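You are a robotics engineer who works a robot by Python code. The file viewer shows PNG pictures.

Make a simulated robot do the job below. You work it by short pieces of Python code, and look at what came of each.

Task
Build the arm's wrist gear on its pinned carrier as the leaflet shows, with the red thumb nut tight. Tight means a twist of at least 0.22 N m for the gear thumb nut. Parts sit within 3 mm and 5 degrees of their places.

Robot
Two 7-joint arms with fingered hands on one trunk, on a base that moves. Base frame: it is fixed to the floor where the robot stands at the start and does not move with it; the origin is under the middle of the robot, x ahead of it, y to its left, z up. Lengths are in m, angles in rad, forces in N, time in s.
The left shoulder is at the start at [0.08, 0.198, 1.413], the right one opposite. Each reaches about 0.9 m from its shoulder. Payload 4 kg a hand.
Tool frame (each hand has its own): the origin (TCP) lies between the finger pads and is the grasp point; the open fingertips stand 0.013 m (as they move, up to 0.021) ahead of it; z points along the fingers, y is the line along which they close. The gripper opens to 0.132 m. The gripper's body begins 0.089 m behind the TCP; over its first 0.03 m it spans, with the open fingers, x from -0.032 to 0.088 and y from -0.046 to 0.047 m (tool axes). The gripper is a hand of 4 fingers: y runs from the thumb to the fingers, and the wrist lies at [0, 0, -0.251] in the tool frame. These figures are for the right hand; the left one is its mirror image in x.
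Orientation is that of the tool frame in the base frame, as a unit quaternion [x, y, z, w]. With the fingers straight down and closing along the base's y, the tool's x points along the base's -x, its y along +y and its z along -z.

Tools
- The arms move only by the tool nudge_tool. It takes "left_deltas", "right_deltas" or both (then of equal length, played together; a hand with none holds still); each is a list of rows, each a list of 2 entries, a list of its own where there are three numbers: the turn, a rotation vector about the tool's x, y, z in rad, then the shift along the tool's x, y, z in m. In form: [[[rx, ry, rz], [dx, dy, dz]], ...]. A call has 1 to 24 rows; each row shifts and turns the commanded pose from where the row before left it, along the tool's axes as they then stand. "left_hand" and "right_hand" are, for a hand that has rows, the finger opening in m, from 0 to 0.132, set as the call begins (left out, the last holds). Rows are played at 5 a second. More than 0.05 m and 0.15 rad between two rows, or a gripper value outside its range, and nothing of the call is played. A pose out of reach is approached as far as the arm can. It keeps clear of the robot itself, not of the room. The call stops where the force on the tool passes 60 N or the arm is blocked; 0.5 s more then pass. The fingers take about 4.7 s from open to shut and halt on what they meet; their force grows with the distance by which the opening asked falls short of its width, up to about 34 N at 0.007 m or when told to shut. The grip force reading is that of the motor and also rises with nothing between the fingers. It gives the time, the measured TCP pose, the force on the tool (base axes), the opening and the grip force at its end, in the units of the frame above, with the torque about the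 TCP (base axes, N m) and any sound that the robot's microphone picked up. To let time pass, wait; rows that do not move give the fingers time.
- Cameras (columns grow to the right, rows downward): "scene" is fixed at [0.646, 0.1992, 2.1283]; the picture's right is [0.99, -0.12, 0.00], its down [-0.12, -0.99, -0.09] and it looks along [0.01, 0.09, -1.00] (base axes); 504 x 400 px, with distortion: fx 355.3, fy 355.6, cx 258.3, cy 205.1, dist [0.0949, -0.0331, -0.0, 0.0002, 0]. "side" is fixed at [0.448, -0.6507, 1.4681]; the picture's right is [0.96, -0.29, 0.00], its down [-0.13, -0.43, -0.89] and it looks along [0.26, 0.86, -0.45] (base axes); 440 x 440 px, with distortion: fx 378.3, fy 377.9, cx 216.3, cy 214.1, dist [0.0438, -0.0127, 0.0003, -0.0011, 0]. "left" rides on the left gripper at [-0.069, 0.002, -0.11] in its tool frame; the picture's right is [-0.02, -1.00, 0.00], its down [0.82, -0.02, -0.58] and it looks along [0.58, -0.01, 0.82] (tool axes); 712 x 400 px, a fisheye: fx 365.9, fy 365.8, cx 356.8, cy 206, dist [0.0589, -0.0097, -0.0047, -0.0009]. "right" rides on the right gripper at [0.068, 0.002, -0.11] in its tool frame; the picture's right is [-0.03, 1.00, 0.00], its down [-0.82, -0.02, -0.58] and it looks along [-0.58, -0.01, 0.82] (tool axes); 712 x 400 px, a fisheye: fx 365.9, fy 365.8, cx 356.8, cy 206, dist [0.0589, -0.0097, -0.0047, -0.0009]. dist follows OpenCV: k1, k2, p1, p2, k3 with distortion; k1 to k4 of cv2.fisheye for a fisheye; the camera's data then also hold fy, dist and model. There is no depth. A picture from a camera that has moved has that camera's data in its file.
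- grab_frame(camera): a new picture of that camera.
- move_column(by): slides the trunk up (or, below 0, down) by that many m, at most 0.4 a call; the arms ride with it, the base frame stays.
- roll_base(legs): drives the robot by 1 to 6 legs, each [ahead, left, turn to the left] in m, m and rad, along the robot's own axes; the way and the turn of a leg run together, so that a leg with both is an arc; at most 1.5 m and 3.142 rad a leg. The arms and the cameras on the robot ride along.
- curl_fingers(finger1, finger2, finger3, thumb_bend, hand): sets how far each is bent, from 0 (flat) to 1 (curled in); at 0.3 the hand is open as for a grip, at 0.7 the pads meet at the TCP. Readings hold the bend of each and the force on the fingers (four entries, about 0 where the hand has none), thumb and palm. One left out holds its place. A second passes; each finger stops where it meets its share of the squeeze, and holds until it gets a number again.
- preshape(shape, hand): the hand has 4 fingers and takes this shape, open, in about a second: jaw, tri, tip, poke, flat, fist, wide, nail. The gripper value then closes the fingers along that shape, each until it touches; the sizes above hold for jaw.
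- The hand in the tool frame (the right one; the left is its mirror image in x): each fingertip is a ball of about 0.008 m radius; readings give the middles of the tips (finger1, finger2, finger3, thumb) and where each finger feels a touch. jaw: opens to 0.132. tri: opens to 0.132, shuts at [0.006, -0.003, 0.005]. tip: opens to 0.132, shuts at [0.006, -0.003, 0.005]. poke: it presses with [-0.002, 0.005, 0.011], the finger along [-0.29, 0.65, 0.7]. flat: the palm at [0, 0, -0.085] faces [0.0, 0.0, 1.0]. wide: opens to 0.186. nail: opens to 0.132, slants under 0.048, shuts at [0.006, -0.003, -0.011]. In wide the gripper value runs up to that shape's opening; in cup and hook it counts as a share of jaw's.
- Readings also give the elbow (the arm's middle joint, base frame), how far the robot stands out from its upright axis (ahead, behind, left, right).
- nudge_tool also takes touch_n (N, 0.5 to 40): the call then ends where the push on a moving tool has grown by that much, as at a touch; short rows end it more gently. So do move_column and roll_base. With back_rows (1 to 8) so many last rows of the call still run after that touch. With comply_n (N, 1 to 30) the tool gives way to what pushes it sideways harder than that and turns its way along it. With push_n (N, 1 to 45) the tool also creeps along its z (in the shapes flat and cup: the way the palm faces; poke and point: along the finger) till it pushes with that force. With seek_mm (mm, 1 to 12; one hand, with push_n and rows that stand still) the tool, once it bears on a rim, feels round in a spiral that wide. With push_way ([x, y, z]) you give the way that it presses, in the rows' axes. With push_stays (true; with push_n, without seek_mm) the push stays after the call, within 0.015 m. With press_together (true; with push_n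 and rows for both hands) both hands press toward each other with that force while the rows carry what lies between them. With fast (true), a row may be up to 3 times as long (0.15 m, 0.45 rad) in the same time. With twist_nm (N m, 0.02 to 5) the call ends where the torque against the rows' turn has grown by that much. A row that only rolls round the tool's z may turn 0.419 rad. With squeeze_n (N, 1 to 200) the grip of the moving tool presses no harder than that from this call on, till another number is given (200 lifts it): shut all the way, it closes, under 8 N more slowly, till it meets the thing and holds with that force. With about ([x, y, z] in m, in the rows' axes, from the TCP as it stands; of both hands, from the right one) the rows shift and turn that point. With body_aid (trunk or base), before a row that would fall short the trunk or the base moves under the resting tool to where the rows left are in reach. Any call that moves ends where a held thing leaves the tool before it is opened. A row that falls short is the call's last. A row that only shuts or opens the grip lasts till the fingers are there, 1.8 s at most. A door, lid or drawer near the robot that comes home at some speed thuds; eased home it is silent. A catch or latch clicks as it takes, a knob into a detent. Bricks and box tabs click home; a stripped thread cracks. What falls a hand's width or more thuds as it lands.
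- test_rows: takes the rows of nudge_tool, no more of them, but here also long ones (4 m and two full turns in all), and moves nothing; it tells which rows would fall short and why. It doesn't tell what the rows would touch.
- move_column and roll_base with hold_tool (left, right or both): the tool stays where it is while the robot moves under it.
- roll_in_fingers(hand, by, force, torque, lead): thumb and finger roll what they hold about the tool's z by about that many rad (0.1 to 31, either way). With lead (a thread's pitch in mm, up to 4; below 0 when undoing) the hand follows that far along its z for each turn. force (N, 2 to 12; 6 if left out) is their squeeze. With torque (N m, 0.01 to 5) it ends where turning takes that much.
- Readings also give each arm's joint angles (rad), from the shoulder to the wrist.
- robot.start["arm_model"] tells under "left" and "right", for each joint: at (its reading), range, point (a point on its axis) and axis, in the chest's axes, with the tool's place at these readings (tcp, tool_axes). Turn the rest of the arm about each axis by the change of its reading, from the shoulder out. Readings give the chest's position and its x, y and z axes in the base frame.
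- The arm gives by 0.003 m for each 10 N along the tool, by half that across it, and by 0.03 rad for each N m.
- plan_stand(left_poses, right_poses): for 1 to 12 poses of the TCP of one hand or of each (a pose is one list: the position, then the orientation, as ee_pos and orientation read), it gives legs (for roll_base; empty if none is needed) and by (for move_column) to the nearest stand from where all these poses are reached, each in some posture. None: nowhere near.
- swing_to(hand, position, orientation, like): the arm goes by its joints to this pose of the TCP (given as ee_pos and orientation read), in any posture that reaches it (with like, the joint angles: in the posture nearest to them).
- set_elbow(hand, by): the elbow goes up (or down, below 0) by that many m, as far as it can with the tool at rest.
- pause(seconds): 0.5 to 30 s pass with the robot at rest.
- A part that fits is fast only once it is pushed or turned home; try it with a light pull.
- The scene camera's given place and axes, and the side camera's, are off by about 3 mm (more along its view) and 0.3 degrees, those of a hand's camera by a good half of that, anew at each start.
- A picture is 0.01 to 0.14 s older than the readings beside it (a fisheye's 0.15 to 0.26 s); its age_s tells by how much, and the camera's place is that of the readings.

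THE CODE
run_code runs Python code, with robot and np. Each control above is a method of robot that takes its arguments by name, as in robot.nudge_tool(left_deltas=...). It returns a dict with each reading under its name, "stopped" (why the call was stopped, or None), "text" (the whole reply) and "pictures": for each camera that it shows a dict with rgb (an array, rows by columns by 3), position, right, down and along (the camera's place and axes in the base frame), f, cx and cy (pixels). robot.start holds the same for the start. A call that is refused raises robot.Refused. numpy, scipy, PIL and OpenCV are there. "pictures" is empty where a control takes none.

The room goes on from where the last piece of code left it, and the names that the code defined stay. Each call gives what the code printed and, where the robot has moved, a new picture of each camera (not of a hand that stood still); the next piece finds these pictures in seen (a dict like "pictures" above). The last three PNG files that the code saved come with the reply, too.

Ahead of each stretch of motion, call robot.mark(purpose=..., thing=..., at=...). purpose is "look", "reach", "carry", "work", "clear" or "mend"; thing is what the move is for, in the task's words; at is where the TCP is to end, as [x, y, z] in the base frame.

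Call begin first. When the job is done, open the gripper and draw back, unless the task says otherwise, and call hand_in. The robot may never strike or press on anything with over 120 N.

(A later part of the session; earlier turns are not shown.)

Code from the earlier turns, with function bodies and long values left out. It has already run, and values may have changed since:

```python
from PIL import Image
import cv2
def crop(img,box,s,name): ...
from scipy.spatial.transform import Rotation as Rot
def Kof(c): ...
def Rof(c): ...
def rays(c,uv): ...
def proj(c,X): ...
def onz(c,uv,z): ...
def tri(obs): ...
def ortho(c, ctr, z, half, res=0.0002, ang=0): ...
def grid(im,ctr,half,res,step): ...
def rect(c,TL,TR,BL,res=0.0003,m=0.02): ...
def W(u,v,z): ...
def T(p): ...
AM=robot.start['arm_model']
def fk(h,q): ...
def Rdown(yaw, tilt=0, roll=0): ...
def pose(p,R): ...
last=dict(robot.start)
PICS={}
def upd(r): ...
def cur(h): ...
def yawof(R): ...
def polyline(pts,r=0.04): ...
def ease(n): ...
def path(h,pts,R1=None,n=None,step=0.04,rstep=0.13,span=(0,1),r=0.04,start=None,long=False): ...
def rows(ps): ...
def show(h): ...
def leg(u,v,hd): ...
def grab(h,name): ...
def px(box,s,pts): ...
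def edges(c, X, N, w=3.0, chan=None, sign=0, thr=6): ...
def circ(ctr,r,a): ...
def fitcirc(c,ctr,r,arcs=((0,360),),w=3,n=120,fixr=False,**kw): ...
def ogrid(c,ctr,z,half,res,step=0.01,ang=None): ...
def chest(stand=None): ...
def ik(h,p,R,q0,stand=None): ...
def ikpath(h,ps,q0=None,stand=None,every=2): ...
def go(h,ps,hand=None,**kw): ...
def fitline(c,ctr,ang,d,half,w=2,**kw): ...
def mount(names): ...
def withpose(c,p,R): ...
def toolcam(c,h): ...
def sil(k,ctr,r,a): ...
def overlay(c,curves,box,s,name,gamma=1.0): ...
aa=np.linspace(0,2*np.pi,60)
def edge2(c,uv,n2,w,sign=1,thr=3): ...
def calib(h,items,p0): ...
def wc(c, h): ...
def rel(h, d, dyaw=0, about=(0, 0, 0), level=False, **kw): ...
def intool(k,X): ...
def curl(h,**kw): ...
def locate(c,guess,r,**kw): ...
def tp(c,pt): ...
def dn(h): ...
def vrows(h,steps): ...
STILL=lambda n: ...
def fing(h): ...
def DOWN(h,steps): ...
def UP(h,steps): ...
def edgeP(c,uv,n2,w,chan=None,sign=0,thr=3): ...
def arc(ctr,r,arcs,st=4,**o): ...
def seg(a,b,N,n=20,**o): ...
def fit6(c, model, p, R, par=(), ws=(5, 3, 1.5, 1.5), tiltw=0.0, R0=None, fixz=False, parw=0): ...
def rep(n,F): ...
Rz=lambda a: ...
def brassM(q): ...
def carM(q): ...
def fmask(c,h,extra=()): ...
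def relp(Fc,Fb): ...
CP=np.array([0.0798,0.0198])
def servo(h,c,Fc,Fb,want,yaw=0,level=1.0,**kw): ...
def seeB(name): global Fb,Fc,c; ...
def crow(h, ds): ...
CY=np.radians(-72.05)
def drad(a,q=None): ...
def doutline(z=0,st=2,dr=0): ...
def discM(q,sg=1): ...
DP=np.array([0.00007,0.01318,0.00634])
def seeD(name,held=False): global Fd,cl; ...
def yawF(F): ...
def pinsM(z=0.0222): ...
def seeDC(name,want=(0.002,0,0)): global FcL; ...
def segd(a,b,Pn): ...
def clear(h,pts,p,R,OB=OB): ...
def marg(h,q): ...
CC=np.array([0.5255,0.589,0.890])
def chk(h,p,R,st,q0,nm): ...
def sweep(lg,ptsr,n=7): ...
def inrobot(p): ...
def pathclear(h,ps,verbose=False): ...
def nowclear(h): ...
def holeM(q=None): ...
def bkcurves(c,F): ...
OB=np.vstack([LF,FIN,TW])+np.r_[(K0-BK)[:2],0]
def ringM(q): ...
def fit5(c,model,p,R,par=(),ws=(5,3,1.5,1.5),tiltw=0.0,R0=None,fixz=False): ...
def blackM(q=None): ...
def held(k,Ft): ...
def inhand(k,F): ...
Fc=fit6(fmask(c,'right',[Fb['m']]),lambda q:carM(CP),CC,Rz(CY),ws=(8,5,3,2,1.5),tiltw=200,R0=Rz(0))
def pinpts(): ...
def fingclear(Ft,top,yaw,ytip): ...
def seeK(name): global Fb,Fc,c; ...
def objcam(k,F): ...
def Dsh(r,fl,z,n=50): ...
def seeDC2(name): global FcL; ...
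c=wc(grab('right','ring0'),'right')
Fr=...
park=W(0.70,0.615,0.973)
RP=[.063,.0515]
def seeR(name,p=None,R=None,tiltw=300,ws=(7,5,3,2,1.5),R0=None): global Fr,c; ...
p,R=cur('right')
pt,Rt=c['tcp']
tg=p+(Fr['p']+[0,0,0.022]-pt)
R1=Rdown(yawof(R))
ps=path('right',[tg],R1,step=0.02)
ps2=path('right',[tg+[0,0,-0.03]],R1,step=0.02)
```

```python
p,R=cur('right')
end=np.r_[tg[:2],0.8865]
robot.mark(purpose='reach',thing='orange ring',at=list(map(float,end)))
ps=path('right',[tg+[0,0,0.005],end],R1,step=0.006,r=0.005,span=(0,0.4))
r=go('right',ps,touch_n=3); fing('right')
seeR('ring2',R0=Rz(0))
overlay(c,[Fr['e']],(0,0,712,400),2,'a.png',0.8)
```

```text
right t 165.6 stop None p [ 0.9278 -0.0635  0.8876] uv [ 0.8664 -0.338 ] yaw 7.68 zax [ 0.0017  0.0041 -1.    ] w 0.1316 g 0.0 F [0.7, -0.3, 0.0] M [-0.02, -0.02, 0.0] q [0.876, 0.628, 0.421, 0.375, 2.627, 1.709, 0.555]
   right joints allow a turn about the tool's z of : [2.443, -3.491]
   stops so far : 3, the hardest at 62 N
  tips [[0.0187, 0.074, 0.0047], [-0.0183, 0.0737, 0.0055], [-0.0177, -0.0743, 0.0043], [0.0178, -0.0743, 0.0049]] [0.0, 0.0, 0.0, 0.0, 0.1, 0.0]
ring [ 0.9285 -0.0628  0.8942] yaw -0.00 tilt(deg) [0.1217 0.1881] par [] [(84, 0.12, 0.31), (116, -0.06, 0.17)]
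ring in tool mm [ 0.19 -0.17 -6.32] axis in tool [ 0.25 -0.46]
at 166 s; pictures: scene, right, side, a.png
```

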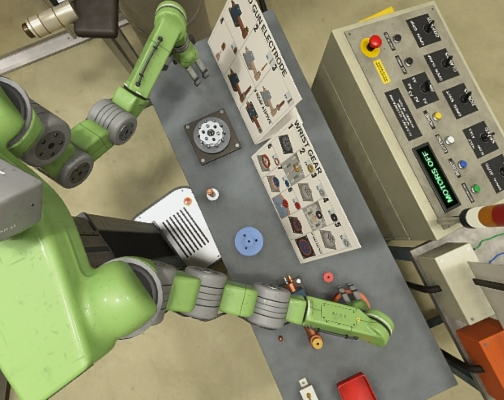

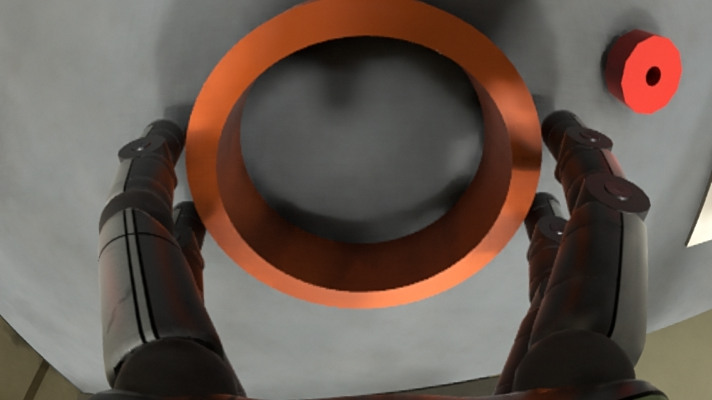

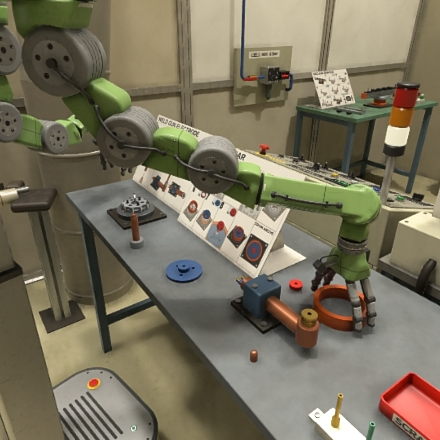

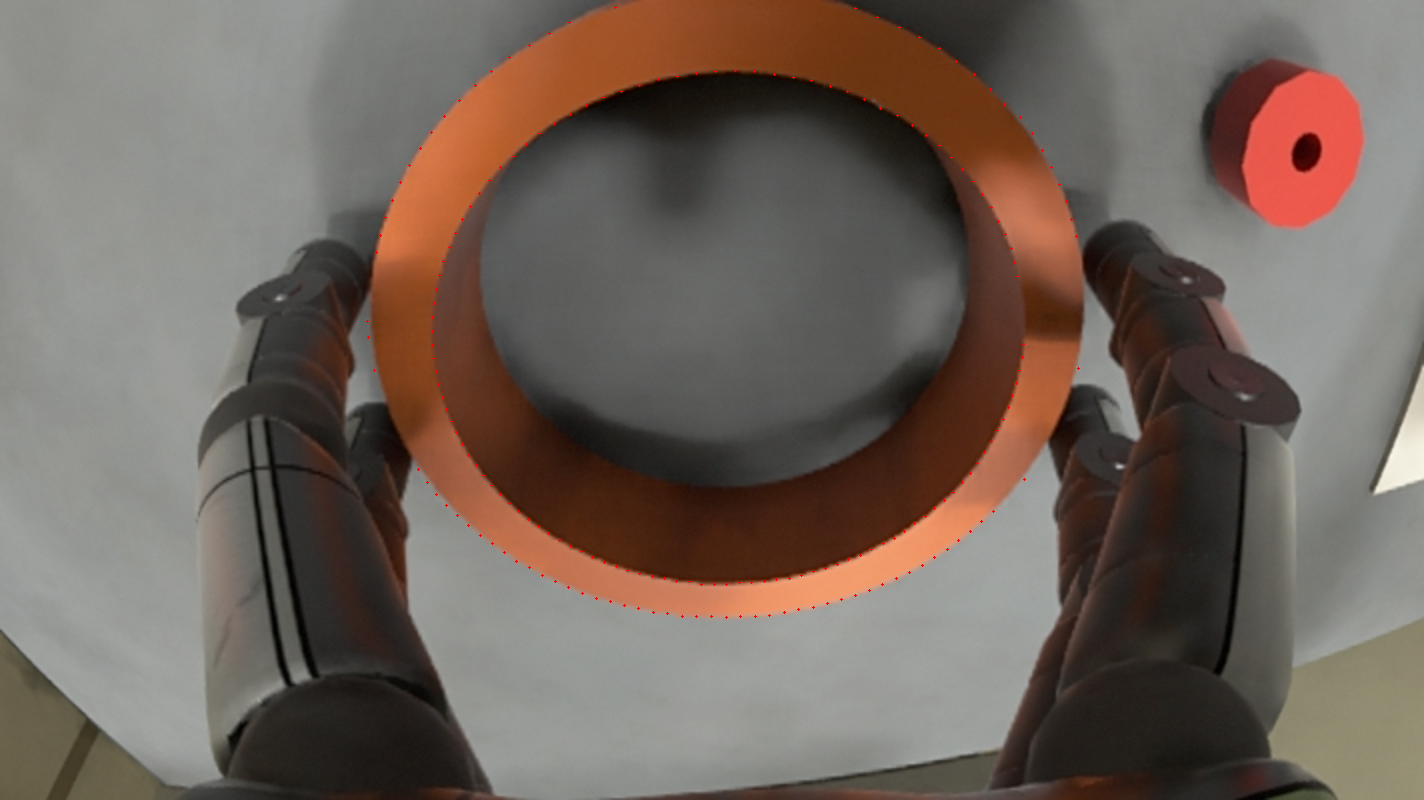

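```python
r=go('right',STILL(6),hand=0.105,squeeze_n=24); fing('right')
seeR('ring3',R0=Rz(0))
```

```text
right t 167.6 stop None p [ 0.9279 -0.0636  0.8877] uv [ 0.8664 -0.3382] yaw 7.68 zax [-0.0003  0.004  -1.    ] w 0.1166 g 24.2 F [0.2, 0.4, 0.4] M [-0.01, 0.05, 0.05] q [0.876, 0.632, 0.417, 0.374, 2.625, 1.709, 0.553]
   left_mean force : [0.14, 0.13, 0.0]
   right_mean force : [-0.23, 0.19, -0.09]
   right_touch : [[0.0172, 0.0589, 0.0058], [-0.0169, 0.0593, 0.006], [-0.0175, -0.0611, 0.0062], [0.0178, -0.0599, 0.0]]
   right joints allow a turn about the tool's z of : [2.443, -3.491]
   stops so far : 3, the hardest at 62 N
  tips [[0.0185, 0.0645, 0.0059], [-0.0173, 0.0635, 0.0066], [-0.0181, -0.0651, 0.0059], [0.0187, -0.0647, 0.0055]] [22.2, 21.0, 21.1, 0.0, 20.6, 0.1]
ring [ 0.9291 -0.0633  0.8931] yaw 0.00 tilt(deg) [0.0677 0.149 ] par [] [(74, 0.04, 0.19), (105, -0.06, 0.16)]
ring in tool mm [-0.23 -0.52 -5.13] axis in tool [ 0.09 -0.4 ]
at 168 s; pictures: scene, right, side
```

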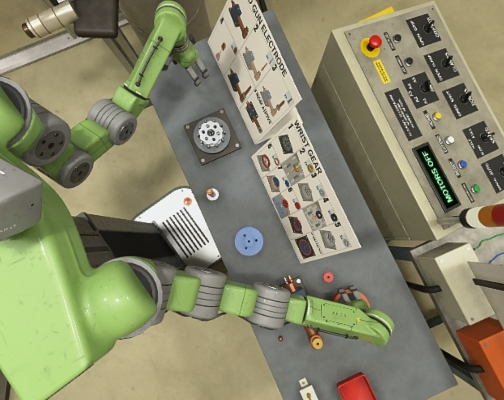

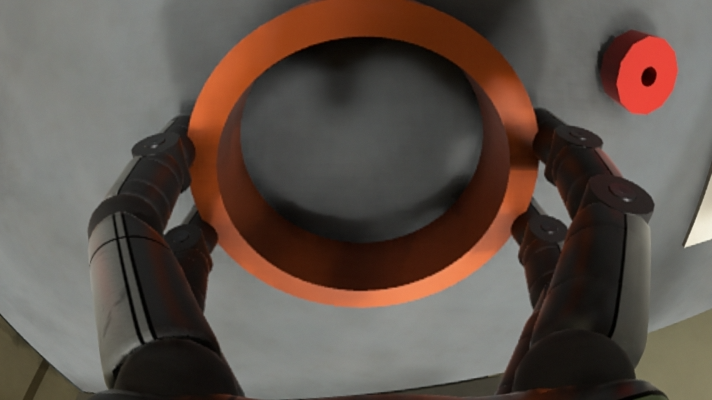

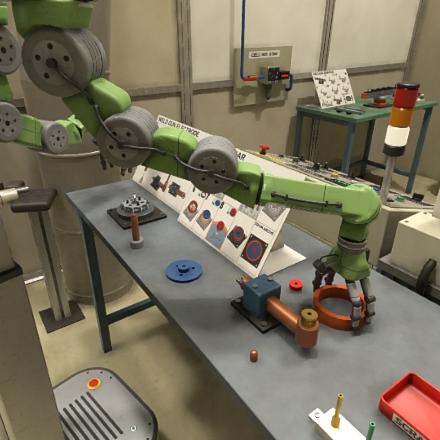

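```python
from scipy.spatial.transform import Slerp
def path2(h,pts,Rs,step=0.04,rstep=0.13,r=0.04,start=None):
    p0,R0=start if start is not None else cur(h)
    P=[p0]+list(pts); pl,s=polyline(P,r); k=np.r_[0,np.cumsum(np.linalg.norm(np.diff(P,axis=0),axis=1))]; k=k/k[-1]
    sl=Slerp(k,Rot.concatenate([R0]+list(Rs))); n=2
    while True:
        out=[(p0,R0)]+[(np.array([np.interp(f*s[-1],s,pl[:,i]) for i in range(3)]),sl(min(f,1))) for f in ease(n)]
        rw=np.array(rows(out))
        if np.linalg.norm(rw[:,0],axis=1).max()<=rstep and np.linalg.norm(rw[:,1],axis=1).max()<=step: return out
        n+=1
rad=np.radians
p,R=cur('right'); y0=yawof(R)
ccu=T(CC); print(ccu)
def ringclear(ps):
    w=9
    for a,b in ps:
        X=np.vstack([a+b.apply(np.c_[.063*np.cos(aa),.063*np.sin(aa),0*aa+z]) for z in(-0.005,0.026)])
        w=min(w,np.min(np.linalg.norm(X[::3,None]-OB[None],axis=2)))
    return w
for tl in(-10,-16):
    pts=[p+[0,0,0.115],W(0.76,-0.27,1.01),W(0.735,-0.08,1.0),W(0.735,0.18,1.0),np.r_[CC[:2],0.985]]
    Rs=[Rdown(y0),Rdown(y0-rad(8),rad(tl/2)),Rdown(rad(-10),rad(tl)),Rdown(rad(-12),rad(tl)),Rdown(rad(0))]
    ps=path2('right',pts,Rs,step=0.048); print(len(ps)-1,ringclear(ps)); pathclear('right',ps)
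    print(robot.test_rows(right_deltas=rows(ps))['text'])
```

```text
[0.6776 0.4049 0.89  ]
21 0.03310560475415656
q [-0.79  0.1   0.82  0.98  2.19  2.46  1.93] err 0.0 {'up': 0.243, 'fore': 0.146, 'wr': 0.115, 'hand': 0.09, 'cam': 0.176, 'fing': 0.052}
every row is in reach
right fingertips at the last pose, as now bent (base frame): [[0.508, 0.653, 0.976], [0.544, 0.653, 0.976], [0.543, 0.524, 0.976], [0.506, 0.524, 0.976]]
21 0.03342555921733195
q [-0.79  0.12  0.77  1.03  2.17  2.49  1.91] err 0.0 {'up': 0.243, 'fore': 0.124, 'wr': 0.099, 'hand': 0.082, 'cam': 0.174, 'fing': 0.052}
every row is in reach
right fingertips at the last pose, as now bent (base frame): [[0.507, 0.653, 0.976], [0.543, 0.653, 0.976], [0.543, 0.524, 0.976], [0.506, 0.524, 0.976]]
at 168 s; pictures: scene, side
```

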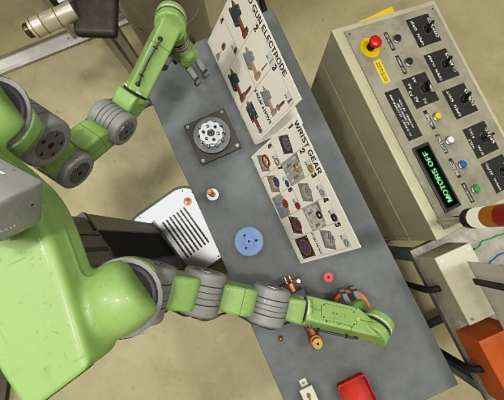

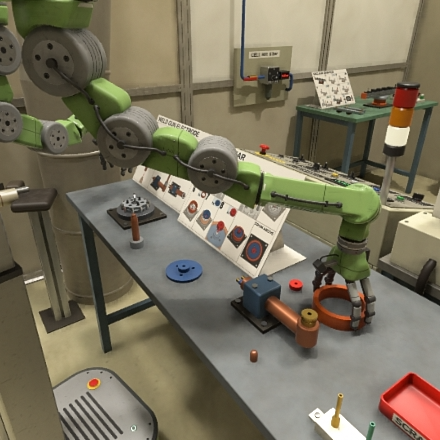

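```python
robot.mark(purpose='carry',thing='orange ring',at=[float(CC[0]),float(CC[1]),0.915])
r=go('right',UP('right',[0.004,0.008,0.014,0.02,0.02,0.01])); fing('right')
pt,Rt=cur('right'); seeR('ring4',pt+Rt.apply([0,-0.0005,-0.005]),Rz(0))
```

```text
right t 169.2 stop None p [ 0.9285 -0.0636  0.9639] uv [ 0.867  -0.3383] yaw 7.68 zax [ 0.0017  0.0041 -1.    ] w 0.1162 g 23.8 F [-1.1, -0.4, -4.2] M [0.02, 0.0, 0.03] q [0.876, 0.506, 0.702, 0.415, 2.494, 1.986, 0.422]
   right_touch : [[0.0169, 0.0596, 0.0063], [-0.0171, 0.0596, 0.0063], [-0.0172, -0.0595, 0.0058], [0.0183, -0.0602, 0.0009]]
   right joints allow a turn about the tool's z of : [2.618, -3.491]
   stops so far : 3, the hardest at 62 N
  tips [[0.0185, 0.0645, 0.0059], [-0.0173, 0.0635, 0.0066], [-0.0181, -0.0651, 0.0059], [0.0187, -0.0647, 0.0055]] [23.1, 21.8, 21.4, 0.0, 22.6, 0.0]
ring [ 0.9286 -0.0639  0.969 ] yaw 0.00 tilt(deg) [0.0428 0.0768] par [] [(64, -0.08, 0.25), (101, 0.04, 0.22)]
ring in tool mm [-0.34 -0.48 -5.22] axis in tool [ 0.15 -0.4 ]
at 169 s; pictures: scene, right, side
```

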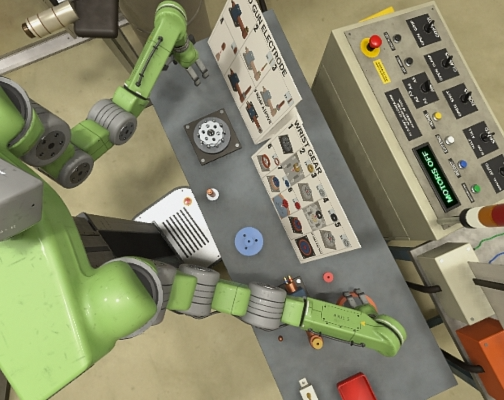

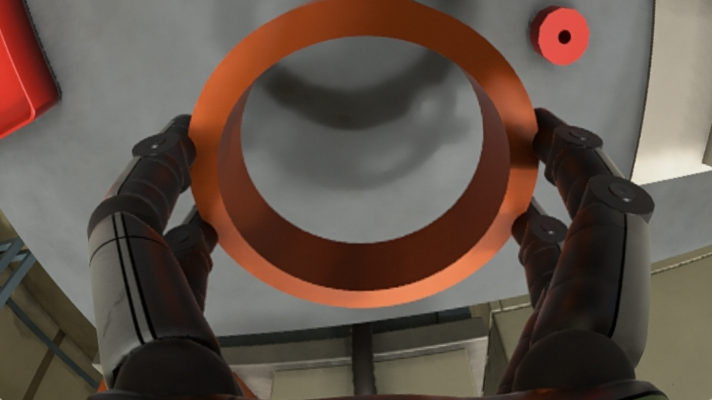

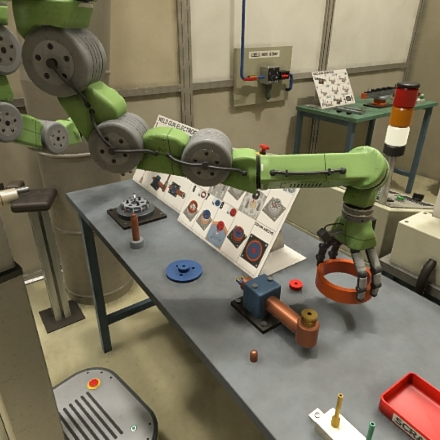

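```python
p,R=cur('right'); tl=-16
pts=[p+[0,0,0.04],W(0.76,-0.27,1.01),W(0.737,-0.08,0.998),W(0.737,0.18,0.998),np.r_[CC[:2],0.987]]
Rs=[Rdown(y0),Rdown(y0-rad(10),rad(tl*0.6)),Rdown(rad(-12),rad(tl)),Rdown(rad(-12),rad(tl)),Rdown(rad(0))]
ps=path2('right',pts,Rs,step=0.042); print(len(ps)-1,ringclear(ps)); pathclear('right',ps)
t=robot.test_rows(right_deltas=rows(ps))['text']; print(t)
assert t.startswith('every row') and len(ps)<=25
r=go('right',ps); fing('right')
pt,Rt=cur('right'); seeR('ring5',pt+Rt.apply([0,-0.0005,-0.005]),Rz(0))
```

```text
22 0.03226021619880983
q [-0.8   0.13  0.75  1.05  2.15  2.51  1.89] err 0.0 {'up': 0.257, 'fore': 0.122, 'wr': 0.096, 'hand': 0.079, 'cam': 0.171, 'fing': 0.048}
every row is in reach
right fingertips at the last pose, as now bent (base frame): [[0.507, 0.653, 0.979], [0.543, 0.653, 0.979], [0.543, 0.524, 0.98], [0.506, 0.524, 0.98]]
right t 174.8 stop None p [0.524  0.5884 0.9863] uv [0.676  0.4048] yaw -0.23 zax [-0.002 -0.004 -1.   ] w 0.1162 g 23.6 F [-0.5, -0.2, -3.5] M [-0.01, 0.01, 0.0] q [-0.796, 0.035, 0.993, 0.843, 2.239, 2.389, 1.984]
   right_touch : [[0.0168, 0.059, 0.0059], [-0.0174, 0.0589, 0.0064], [-0.0175, -0.0609, 0.0062], [0.0174, -0.0603, 0.0003]]
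   right joints allow a turn about the tool's z of : [1.222, -5.236]
   stops so far : 3, the hardest at 62 N
  tips [[0.0185, 0.0645, 0.0059], [-0.0173, 0.0635, 0.0066], [-0.0181, -0.0651, 0.0059], [0.018, -0.0648, 0.0059]] [22.9, 21.9, 22.0, 0.0, 23.3, 0.1]
ring [0.5247 0.5885 0.9911] yaw 0.00 tilt(deg) [0.0723 0.2448] par [] [(68, 0.18, 0.47), (102, -0.11, 0.3)]
ring in tool mm [-0.37 -0.55 -5.04] axis in tool [ 0.03 -0.04]
at 175 s; pictures: scene, right, side
```

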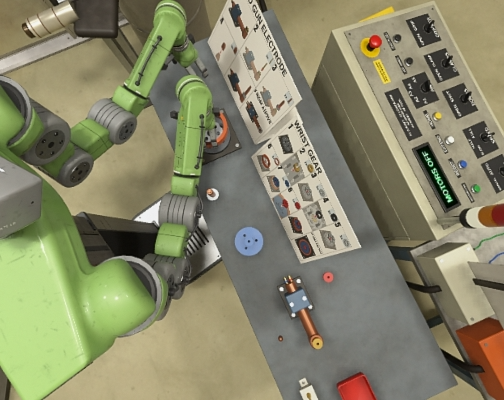

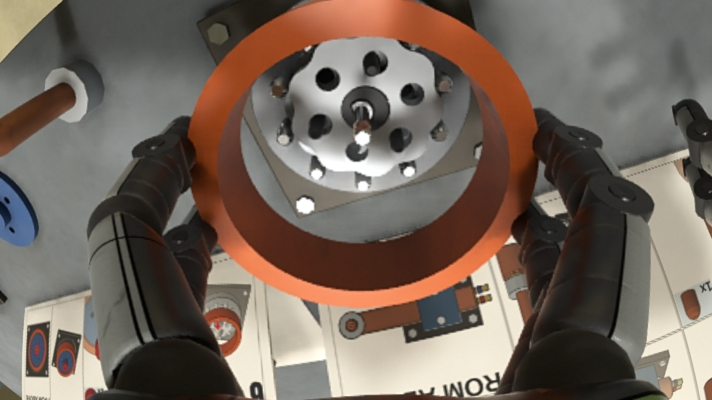

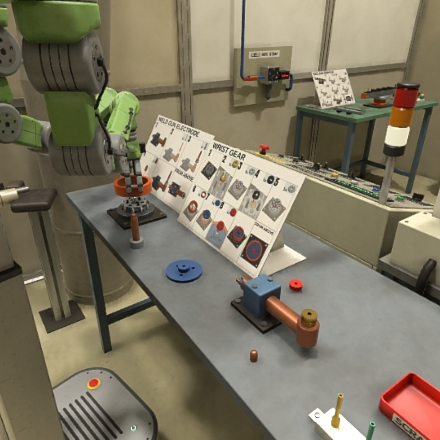

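```python
D2=np.array([-0.0022,-0.00005,0.0198])
def shift(curves,p,R): return [(p+R.apply(X),R.apply(N),o) for X,N,o in curves]
def gearM(q): return shift(discM(DP),D2,Rz(np.pi))+carM(CP)
def omask(c):
    k=fmask(c,'right'); im=c['rgb'].astype(float); m=((im[...,0]>1.45*im[...,1])&(im[...,0]>1.5*im[...,2])&(im[...,0]>25)).astype(np.uint8)
    k['mask']=k['mask']|cv2.dilate(m,np.ones((7,7),np.uint8)); return k
def ringM2(q): return ringM(RP)+[arc([0,0,-q[0]],RP[1],((-75,75),),3,chan=[1,-1,0],sign=1)]
def seeRC(name):
    global c,Fr,Fc
    c=wc(grab('right',name),'right'); pt,Rt=c['tcp']
    Fr=fit5(fmask(c,'right'),ringM2,pt+Rt.apply([-0.0003,-0.0005,-0.0051]),Rz(0),par=[0.031],ws=(7,5,3,2,1.5),tiltw=100,R0=Rz(0)); rep('ring',Fr)
    print('ring in tool mm',(Rt.inv().apply(Fr['p']-pt)*1e3).round(2),'axis in tool',np.degrees(Rt.inv().apply(Fr['R'].apply([0,0,-1.]))[:2]).round(2))
    Fc=fit6(omask(c),gearM,CC,Rz(CY),ws=(7,5,4,3,2,1.5),tiltw=200,R0=Rz(0)); rep('car',Fc)
    pins=np.vstack([proj(c,Fc['p']+Fc['R'].apply(X)) for X,_,_ in pinsM()])
    overlay(c,[Fc['e'],Fr['e'],pins],(150,0,570,320),3.3,'a.png',0.7)
    return relp(Fc,dict(p=Fr['p']+Fr['R'].apply([0,0,-Fr['par'][0]]),R=Fr['R']*Rz(CY)))
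seeRC('ring6')
```

```text
ring [0.5247 0.5886 0.9913] yaw -0.00 tilt(deg) [0.2713 0.7438] par [31.7214] [(68, 0.02, 0.39), (103, -0.03, 0.2), (50, 0.01, 0.22)]
ring in tool mm [-0.35 -0.42 -5.24] axis in tool [ 0.23 -0.54]
car [0.5253 0.5883 0.8907] yaw -72.17 tilt(deg) [0.0743 0.3377] par [] [(120, -0.07, 0.19), (55, -0.05, 0.12), (30, -0.1, 0.24), (25, -0.15, 0.15), (30, 0.06, 0.09), (24, -0.15, 0.19), (24, -0.1, 0.18), (24, -0.19, 0.28), (96, 0.19, 0.23), (27, -0.16, 0.35), (3, 0.17, 0.17), (36, -0.19, 0.33), (6, -0.01, 0.13)]
rel mm [ 0.1673 -0.9908 68.9382] yaw,pitch,roll [ 0.1168 -0.3262 -0.3119]
at 175 s; pictures: a.png
```

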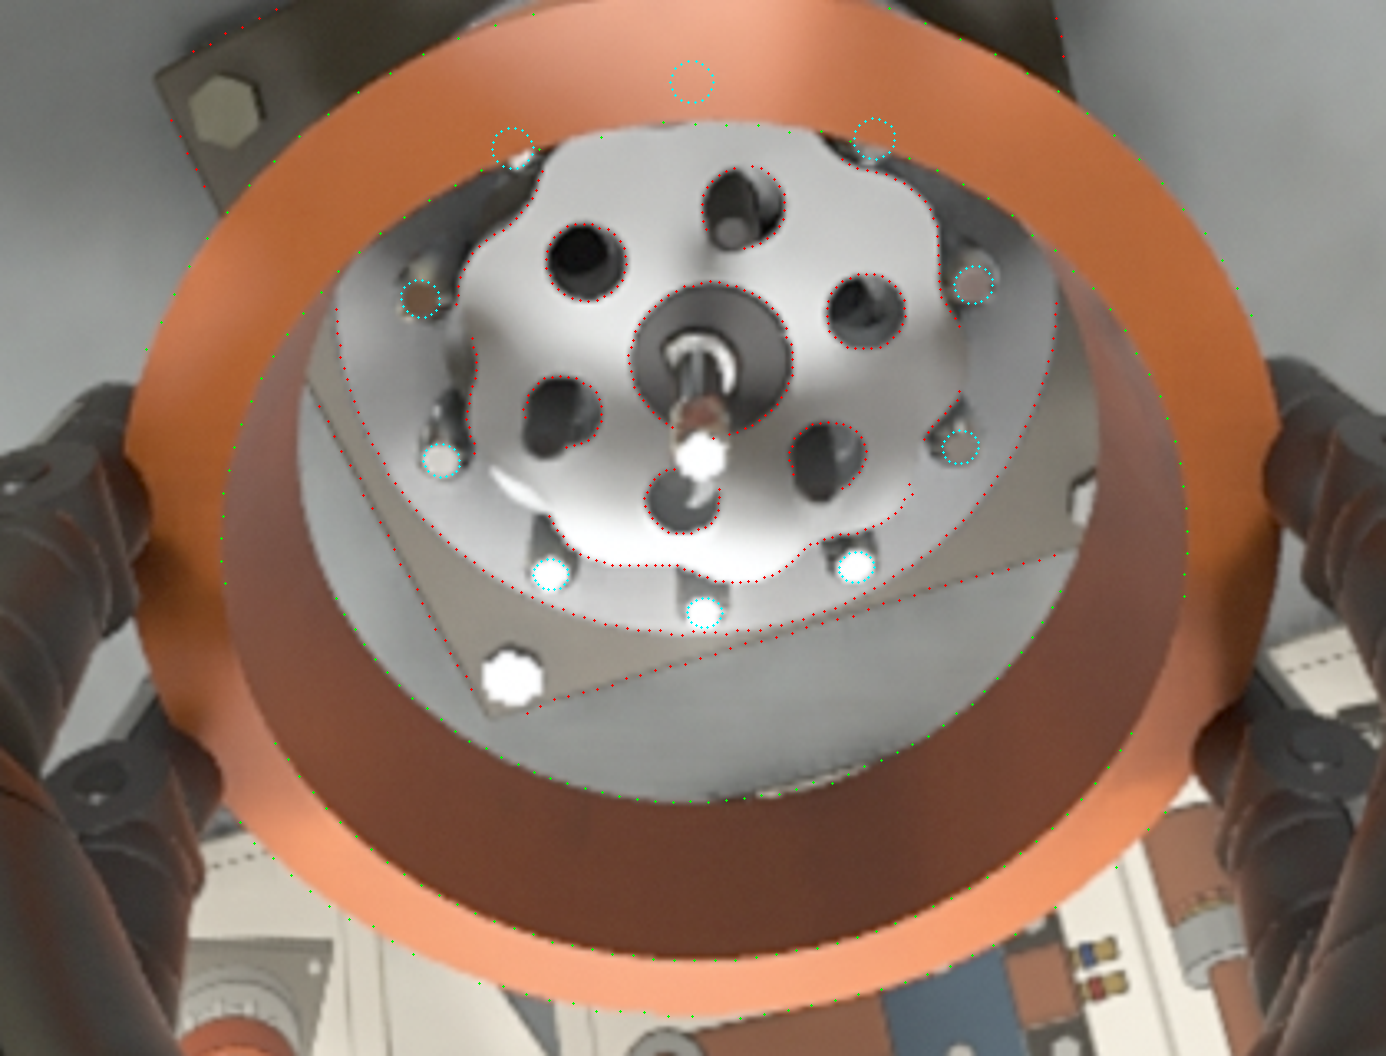

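```python
r=go('right',crow('right',[(0,0.3,-8),(0,0.3,-14),(0,0,-13),(0,0,-7)]))
seeRC('ring7')
```

```text
right t 176.1 stop None p [0.5241 0.5883 0.943 ] uv [0.676  0.4047] yaw -0.23 zax [-0.    -0.004 -1.   ] w 0.1162 g 24.1 F [-0.2, -0.2, -4.1] M [0.0, 0.0, -0.03] q [-0.796, 0.059, 0.859, 0.853, 2.353, 2.218, 2.098]
   right_touch : [[0.0171, 0.0588, 0.0065], [-0.0166, 0.0594, 0.0065], [-0.017, -0.0602, 0.0056], [0.0167, -0.0596, 0.0]]
   right joints allow a turn about the tool's z of : [1.047, -5.236]
   stops so far : 3, the hardest at 62 N
ring [0.5249 0.5889 0.948 ] yaw 0.00 tilt(deg) [0.0759 0.6851] par [31.6388] [(66, 0.12, 0.29), (107, -0.05, 0.15), (50, -0.02, 0.21)]
ring in tool mm [-0.35 -0.43 -5.14] axis in tool [ 0.1  -0.49]
car [0.5248 0.5889 0.8902] yaw -72.09 tilt(deg) [0.1127 0.1477] par [] [(148, 0.04, 0.16), (54, -0.07, 0.15), (30, -0.21, 0.23), (22, -0.22, 0.22), (28, -0.13, 0.18), (26, -0.13, 0.17), (21, -0.28, 0.28), (27, -0.23, 0.25), (50, 0.03, 0.21), (7, -0.19, 0.21), (7, 0.3, 0.34), (4, 0.07, 0.15), (7, 0.09, 0.17)]
rel mm [ 0.4522 -0.1911 26.2216] yaw,pitch,roll [ 0.0423 -0.5227 -0.1302]
at 176 s; pictures: scene, right, side, a.png
```

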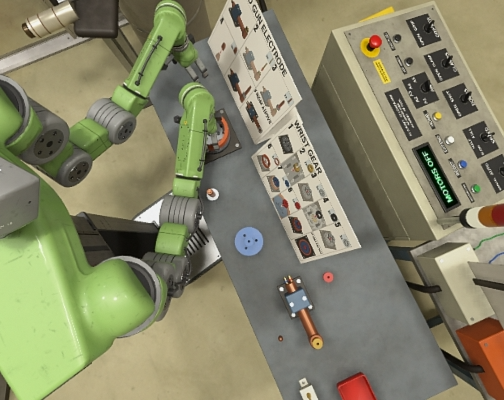

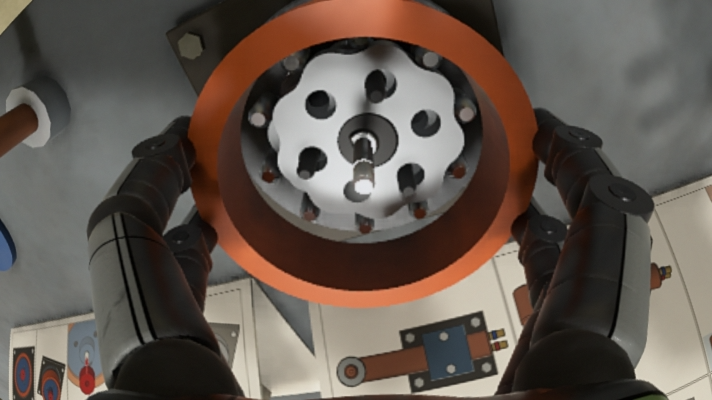

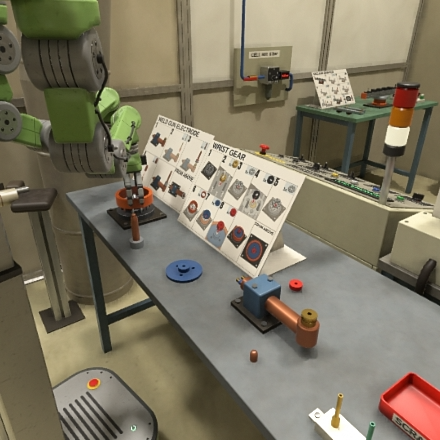

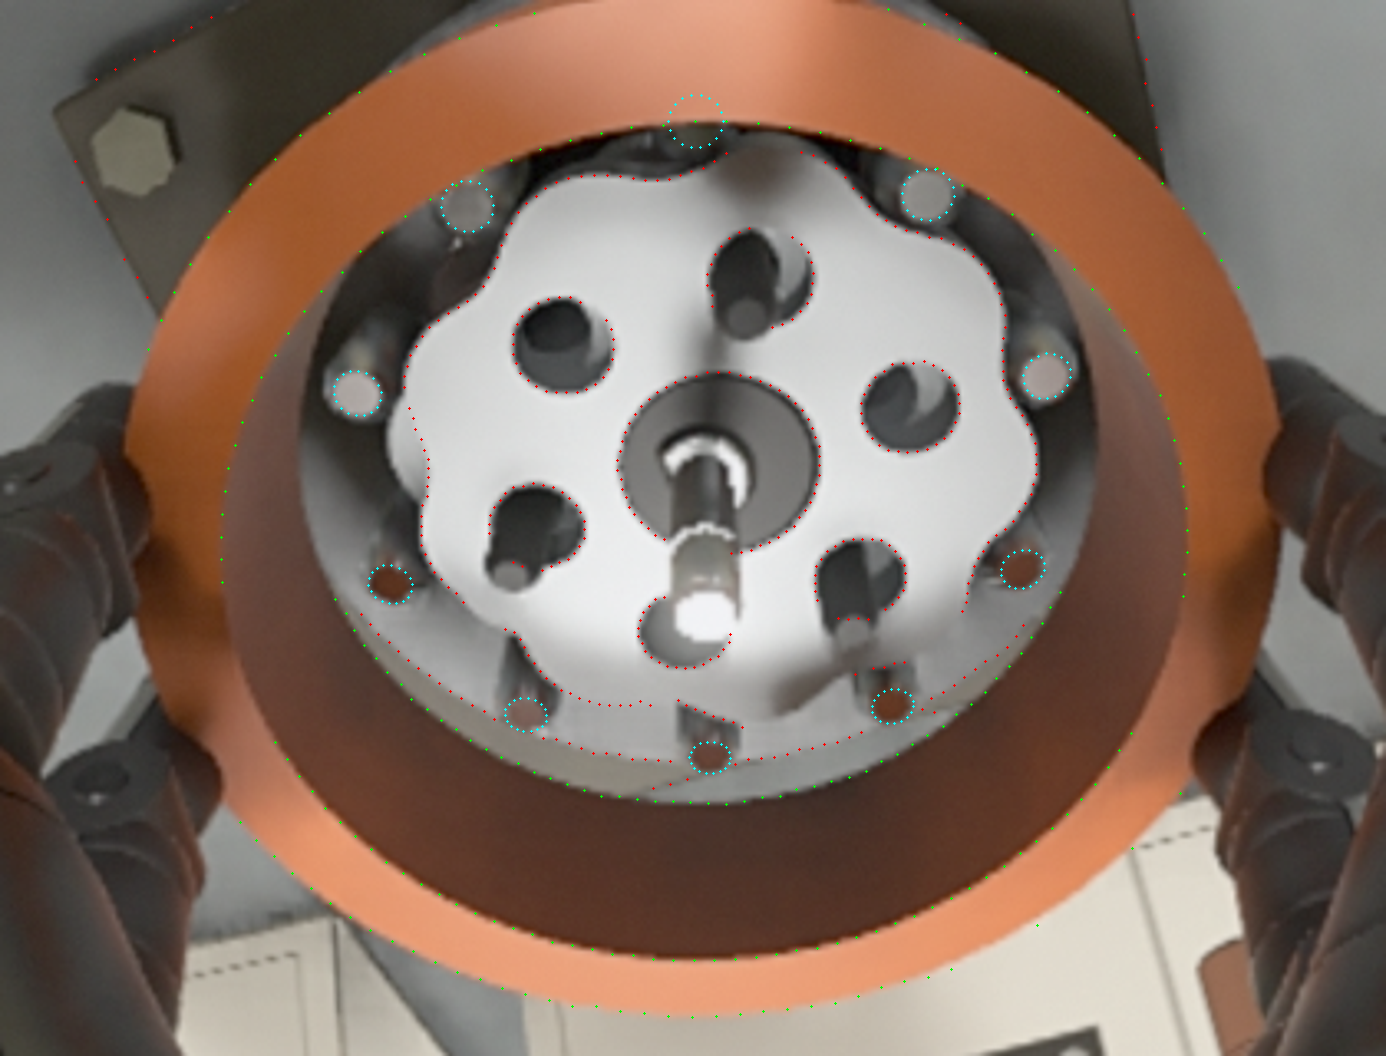

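```python
r=go('right',crow('right',[(-0.35,0.15,-1.5)]+[(0,0,-1.5)]*5+[(0,0,-2.5)]*5+[(0,0,-1.2)]*6),touch_n=5); fing('right')
seeRC('ring8')
```

```text
right t 180.3 stop stopped in row 17 (right hand): the force on the tool changed by as much as was asked; the commanded pose now lies on the row's line, as far along as the tool got p [0.5249 0.5882 0.9184] uv [0.6768 0.4043] yaw -0.11 zax [-0.002  0.004 -1.   ] w 0.1162 g 23.9 F [-0.7, -0.3, -2.9] M [0.06, 0.01, 0.0] q [-0.792, 0.079, 0.778, 0.862, 2.414, 2.122, 2.154]
   right_touch : [[0.0166, 0.0586, 0.0058], [-0.0168, 0.0595, 0.0055], [-0.0162, -0.0618, 0.0059], [0.0168, -0.0591, -0.0005]]
   right joints allow a turn about the tool's z of : [0.873, -5.236]
   stops so far : 3, the hardest at 62 N
   stopped in row 17 (right hand) : the force on the tool changed by as much as was asked; the commanded pose now lies on the row's line, as far along as the tool got
  tips [[0.0185, 0.0645, 0.0059], [-0.0173, 0.0635, 0.0066], [-0.0181, -0.0651, 0.0059], [0.018, -0.0648, 0.0059]] [23.3, 21.8, 21.8, 0.0, 23.7, 0.0]
ring [0.5249 0.5886 0.9237] yaw -0.00 tilt(deg) [0.1779 0.2774] par [26.0059] [(73, 0.13, 0.18), (107, -0.08, 0.17), (8, -0.05, 0.88)]
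ring in tool mm [-0.35 -0.47 -5.11] axis in tool [ 0.05 -0.5 ]
car [0.5248 0.5879 0.8917] yaw -71.95 tilt(deg) [0.0581 0.2451] par [] [(144, 0.02, 0.2), (56, -0.13, 0.18), (30, -0.27, 0.27), (22, -0.36, 0.38), (30, -0.13, 0.16), (23, -0.23, 0.3), (18, 0.11, 0.3), (23, -0.14, 0.25), (1, 1.37, 1.37), (8, -0.58, 0.58), (8, 0.17, 0.37), 0, (8, 0.11, 0.16)]
rel mm [-0.5945  0.1761  6.0291] yaw,pitch,roll [-0.0954  0.0065 -0.1239]
at 180 s; pictures: scene, right, side, a.png
```

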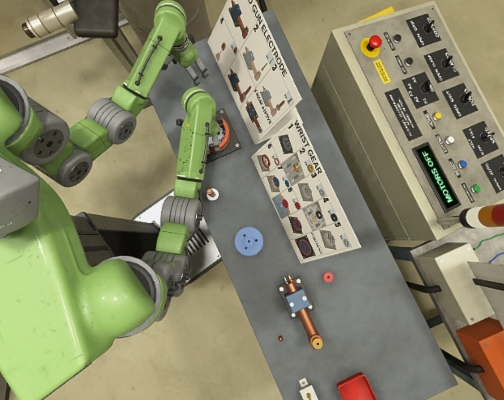

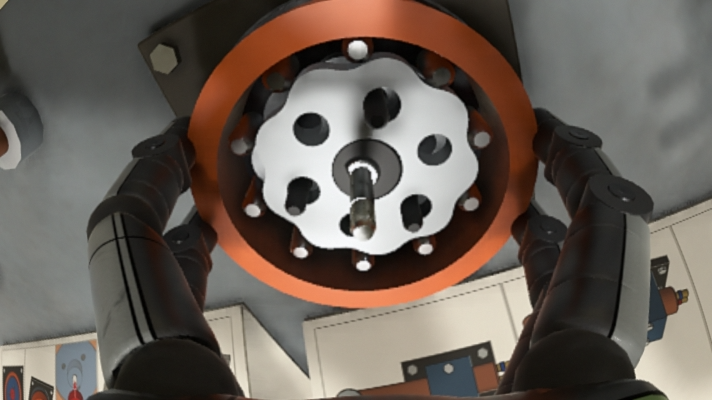

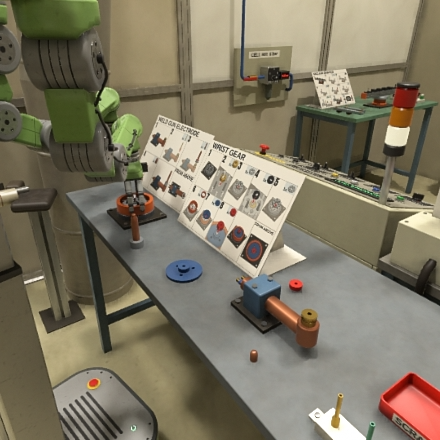

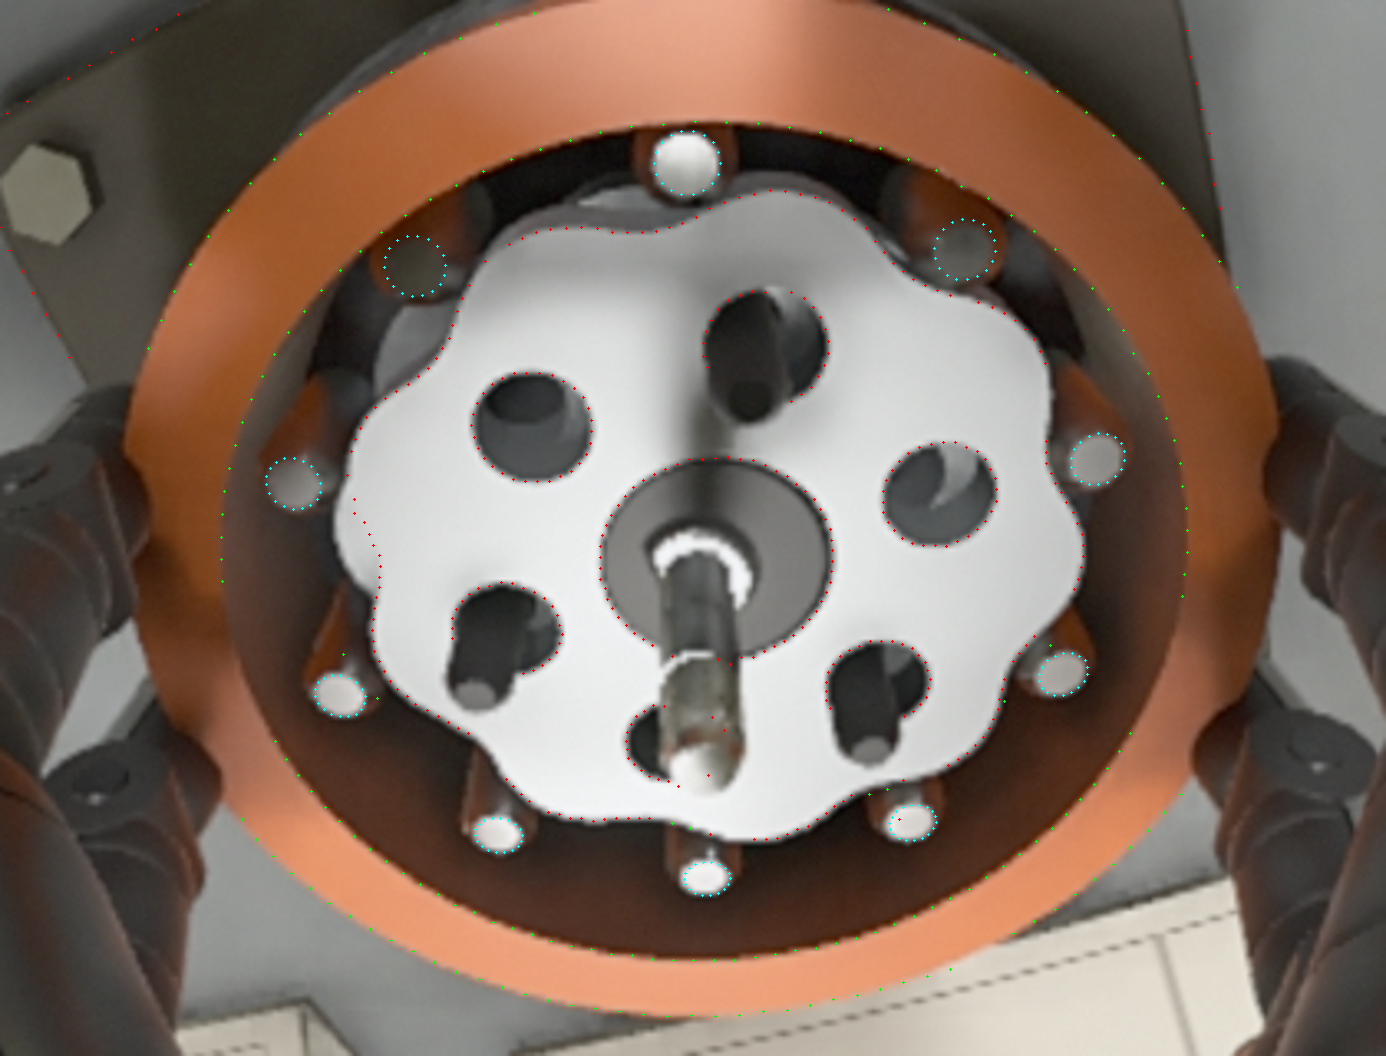

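```python
p,R=cur('right')
robot.mark(purpose='clear',thing='orange ring',at=list(map(float,p+[0,0,0.07])))
r=upd(robot.preshape(shape='jaw',hand='right')); show('right'); fing('right')
def seeRC(name):
    global c,Fr,Fc
    c=wc(grab('right',name),'right'); pt,Rt=c['tcp']
    Fc=fit6(omask(c),gearM,CC+[0,0,0.001],Rz(CY),ws=(7,5,4,3,2,1.5),tiltw=200,R0=Rz(0)); rep('car',Fc)
    Fr=fit5(fmask(c,'right'),lambda q:ringM(RP),Fc['p']+[0,0,0.032],Rz(0),ws=(7,5,3,2,1.5),tiltw=100,R0=Rz(0)); rep('ring',Fr)
    return relp(Fc,dict(p=Fr['p'],R=Fr['R']*Rz(CY)))
seeRC('ring9')
# nut geometry from earlier pictures
for nm,box in(('ring1',(540,0,640,90)),('ring2',(590,20,700,125))):
    crop_=Image.fromarray(PICS[nm]['rgb']).crop(box); crop_.resize((crop_.width*8,crop_.height*8),Image.BICUBIC).save(nm+'.png')
```

```text
right t 181.2 stop None p [0.5247 0.5886 0.9174] uv [0.6767 0.4048] yaw -0.23 zax [-0.002  0.002 -1.   ] w 0.1303 g 0.1 F [-0.8, -1.0, -0.7] M [0.02, 0.0, 0.02] q [-0.794, 0.079, 0.777, 0.862, 2.414, 2.122, 2.154]
  tips [[0.0177, 0.0731, 0.0065], [-0.0183, 0.0731, 0.005], [-0.0182, -0.0741, 0.0047], [0.0195, -0.0708, 0.0065]] [0.1, 0.0, 0.0, 0.1, 0.1, 0.0]
car [0.526  0.5879 0.8904] yaw -72.02 tilt(deg) [0.0828 0.2863] par [] [(142, 0.04, 0.16), (55, -0.1, 0.17), (29, -0.09, 0.13), (24, -0.37, 0.37), (30, -0.28, 0.3), (24, -0.07, 0.17), (19, -0.07, 0.26), (24, -0.08, 0.2), (5, -0.04, 1.15), (7, -0.72, 0.72), (9, 0.07, 0.14), 0, (9, 0.03, 0.13)]
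ring [0.5258 0.5885 0.9224] yaw -0.00 tilt(deg) [0.2266 0.2463] par [] [(81, 0.09, 0.22), (115, -0.07, 0.17)]
rel mm [-0.4869 -0.0659 31.9638] yaw,pitch,roll [-0.0303  0.0824 -0.1245]
at 181 s; pictures: scene, right, side, ring1.png, ring2.png
```

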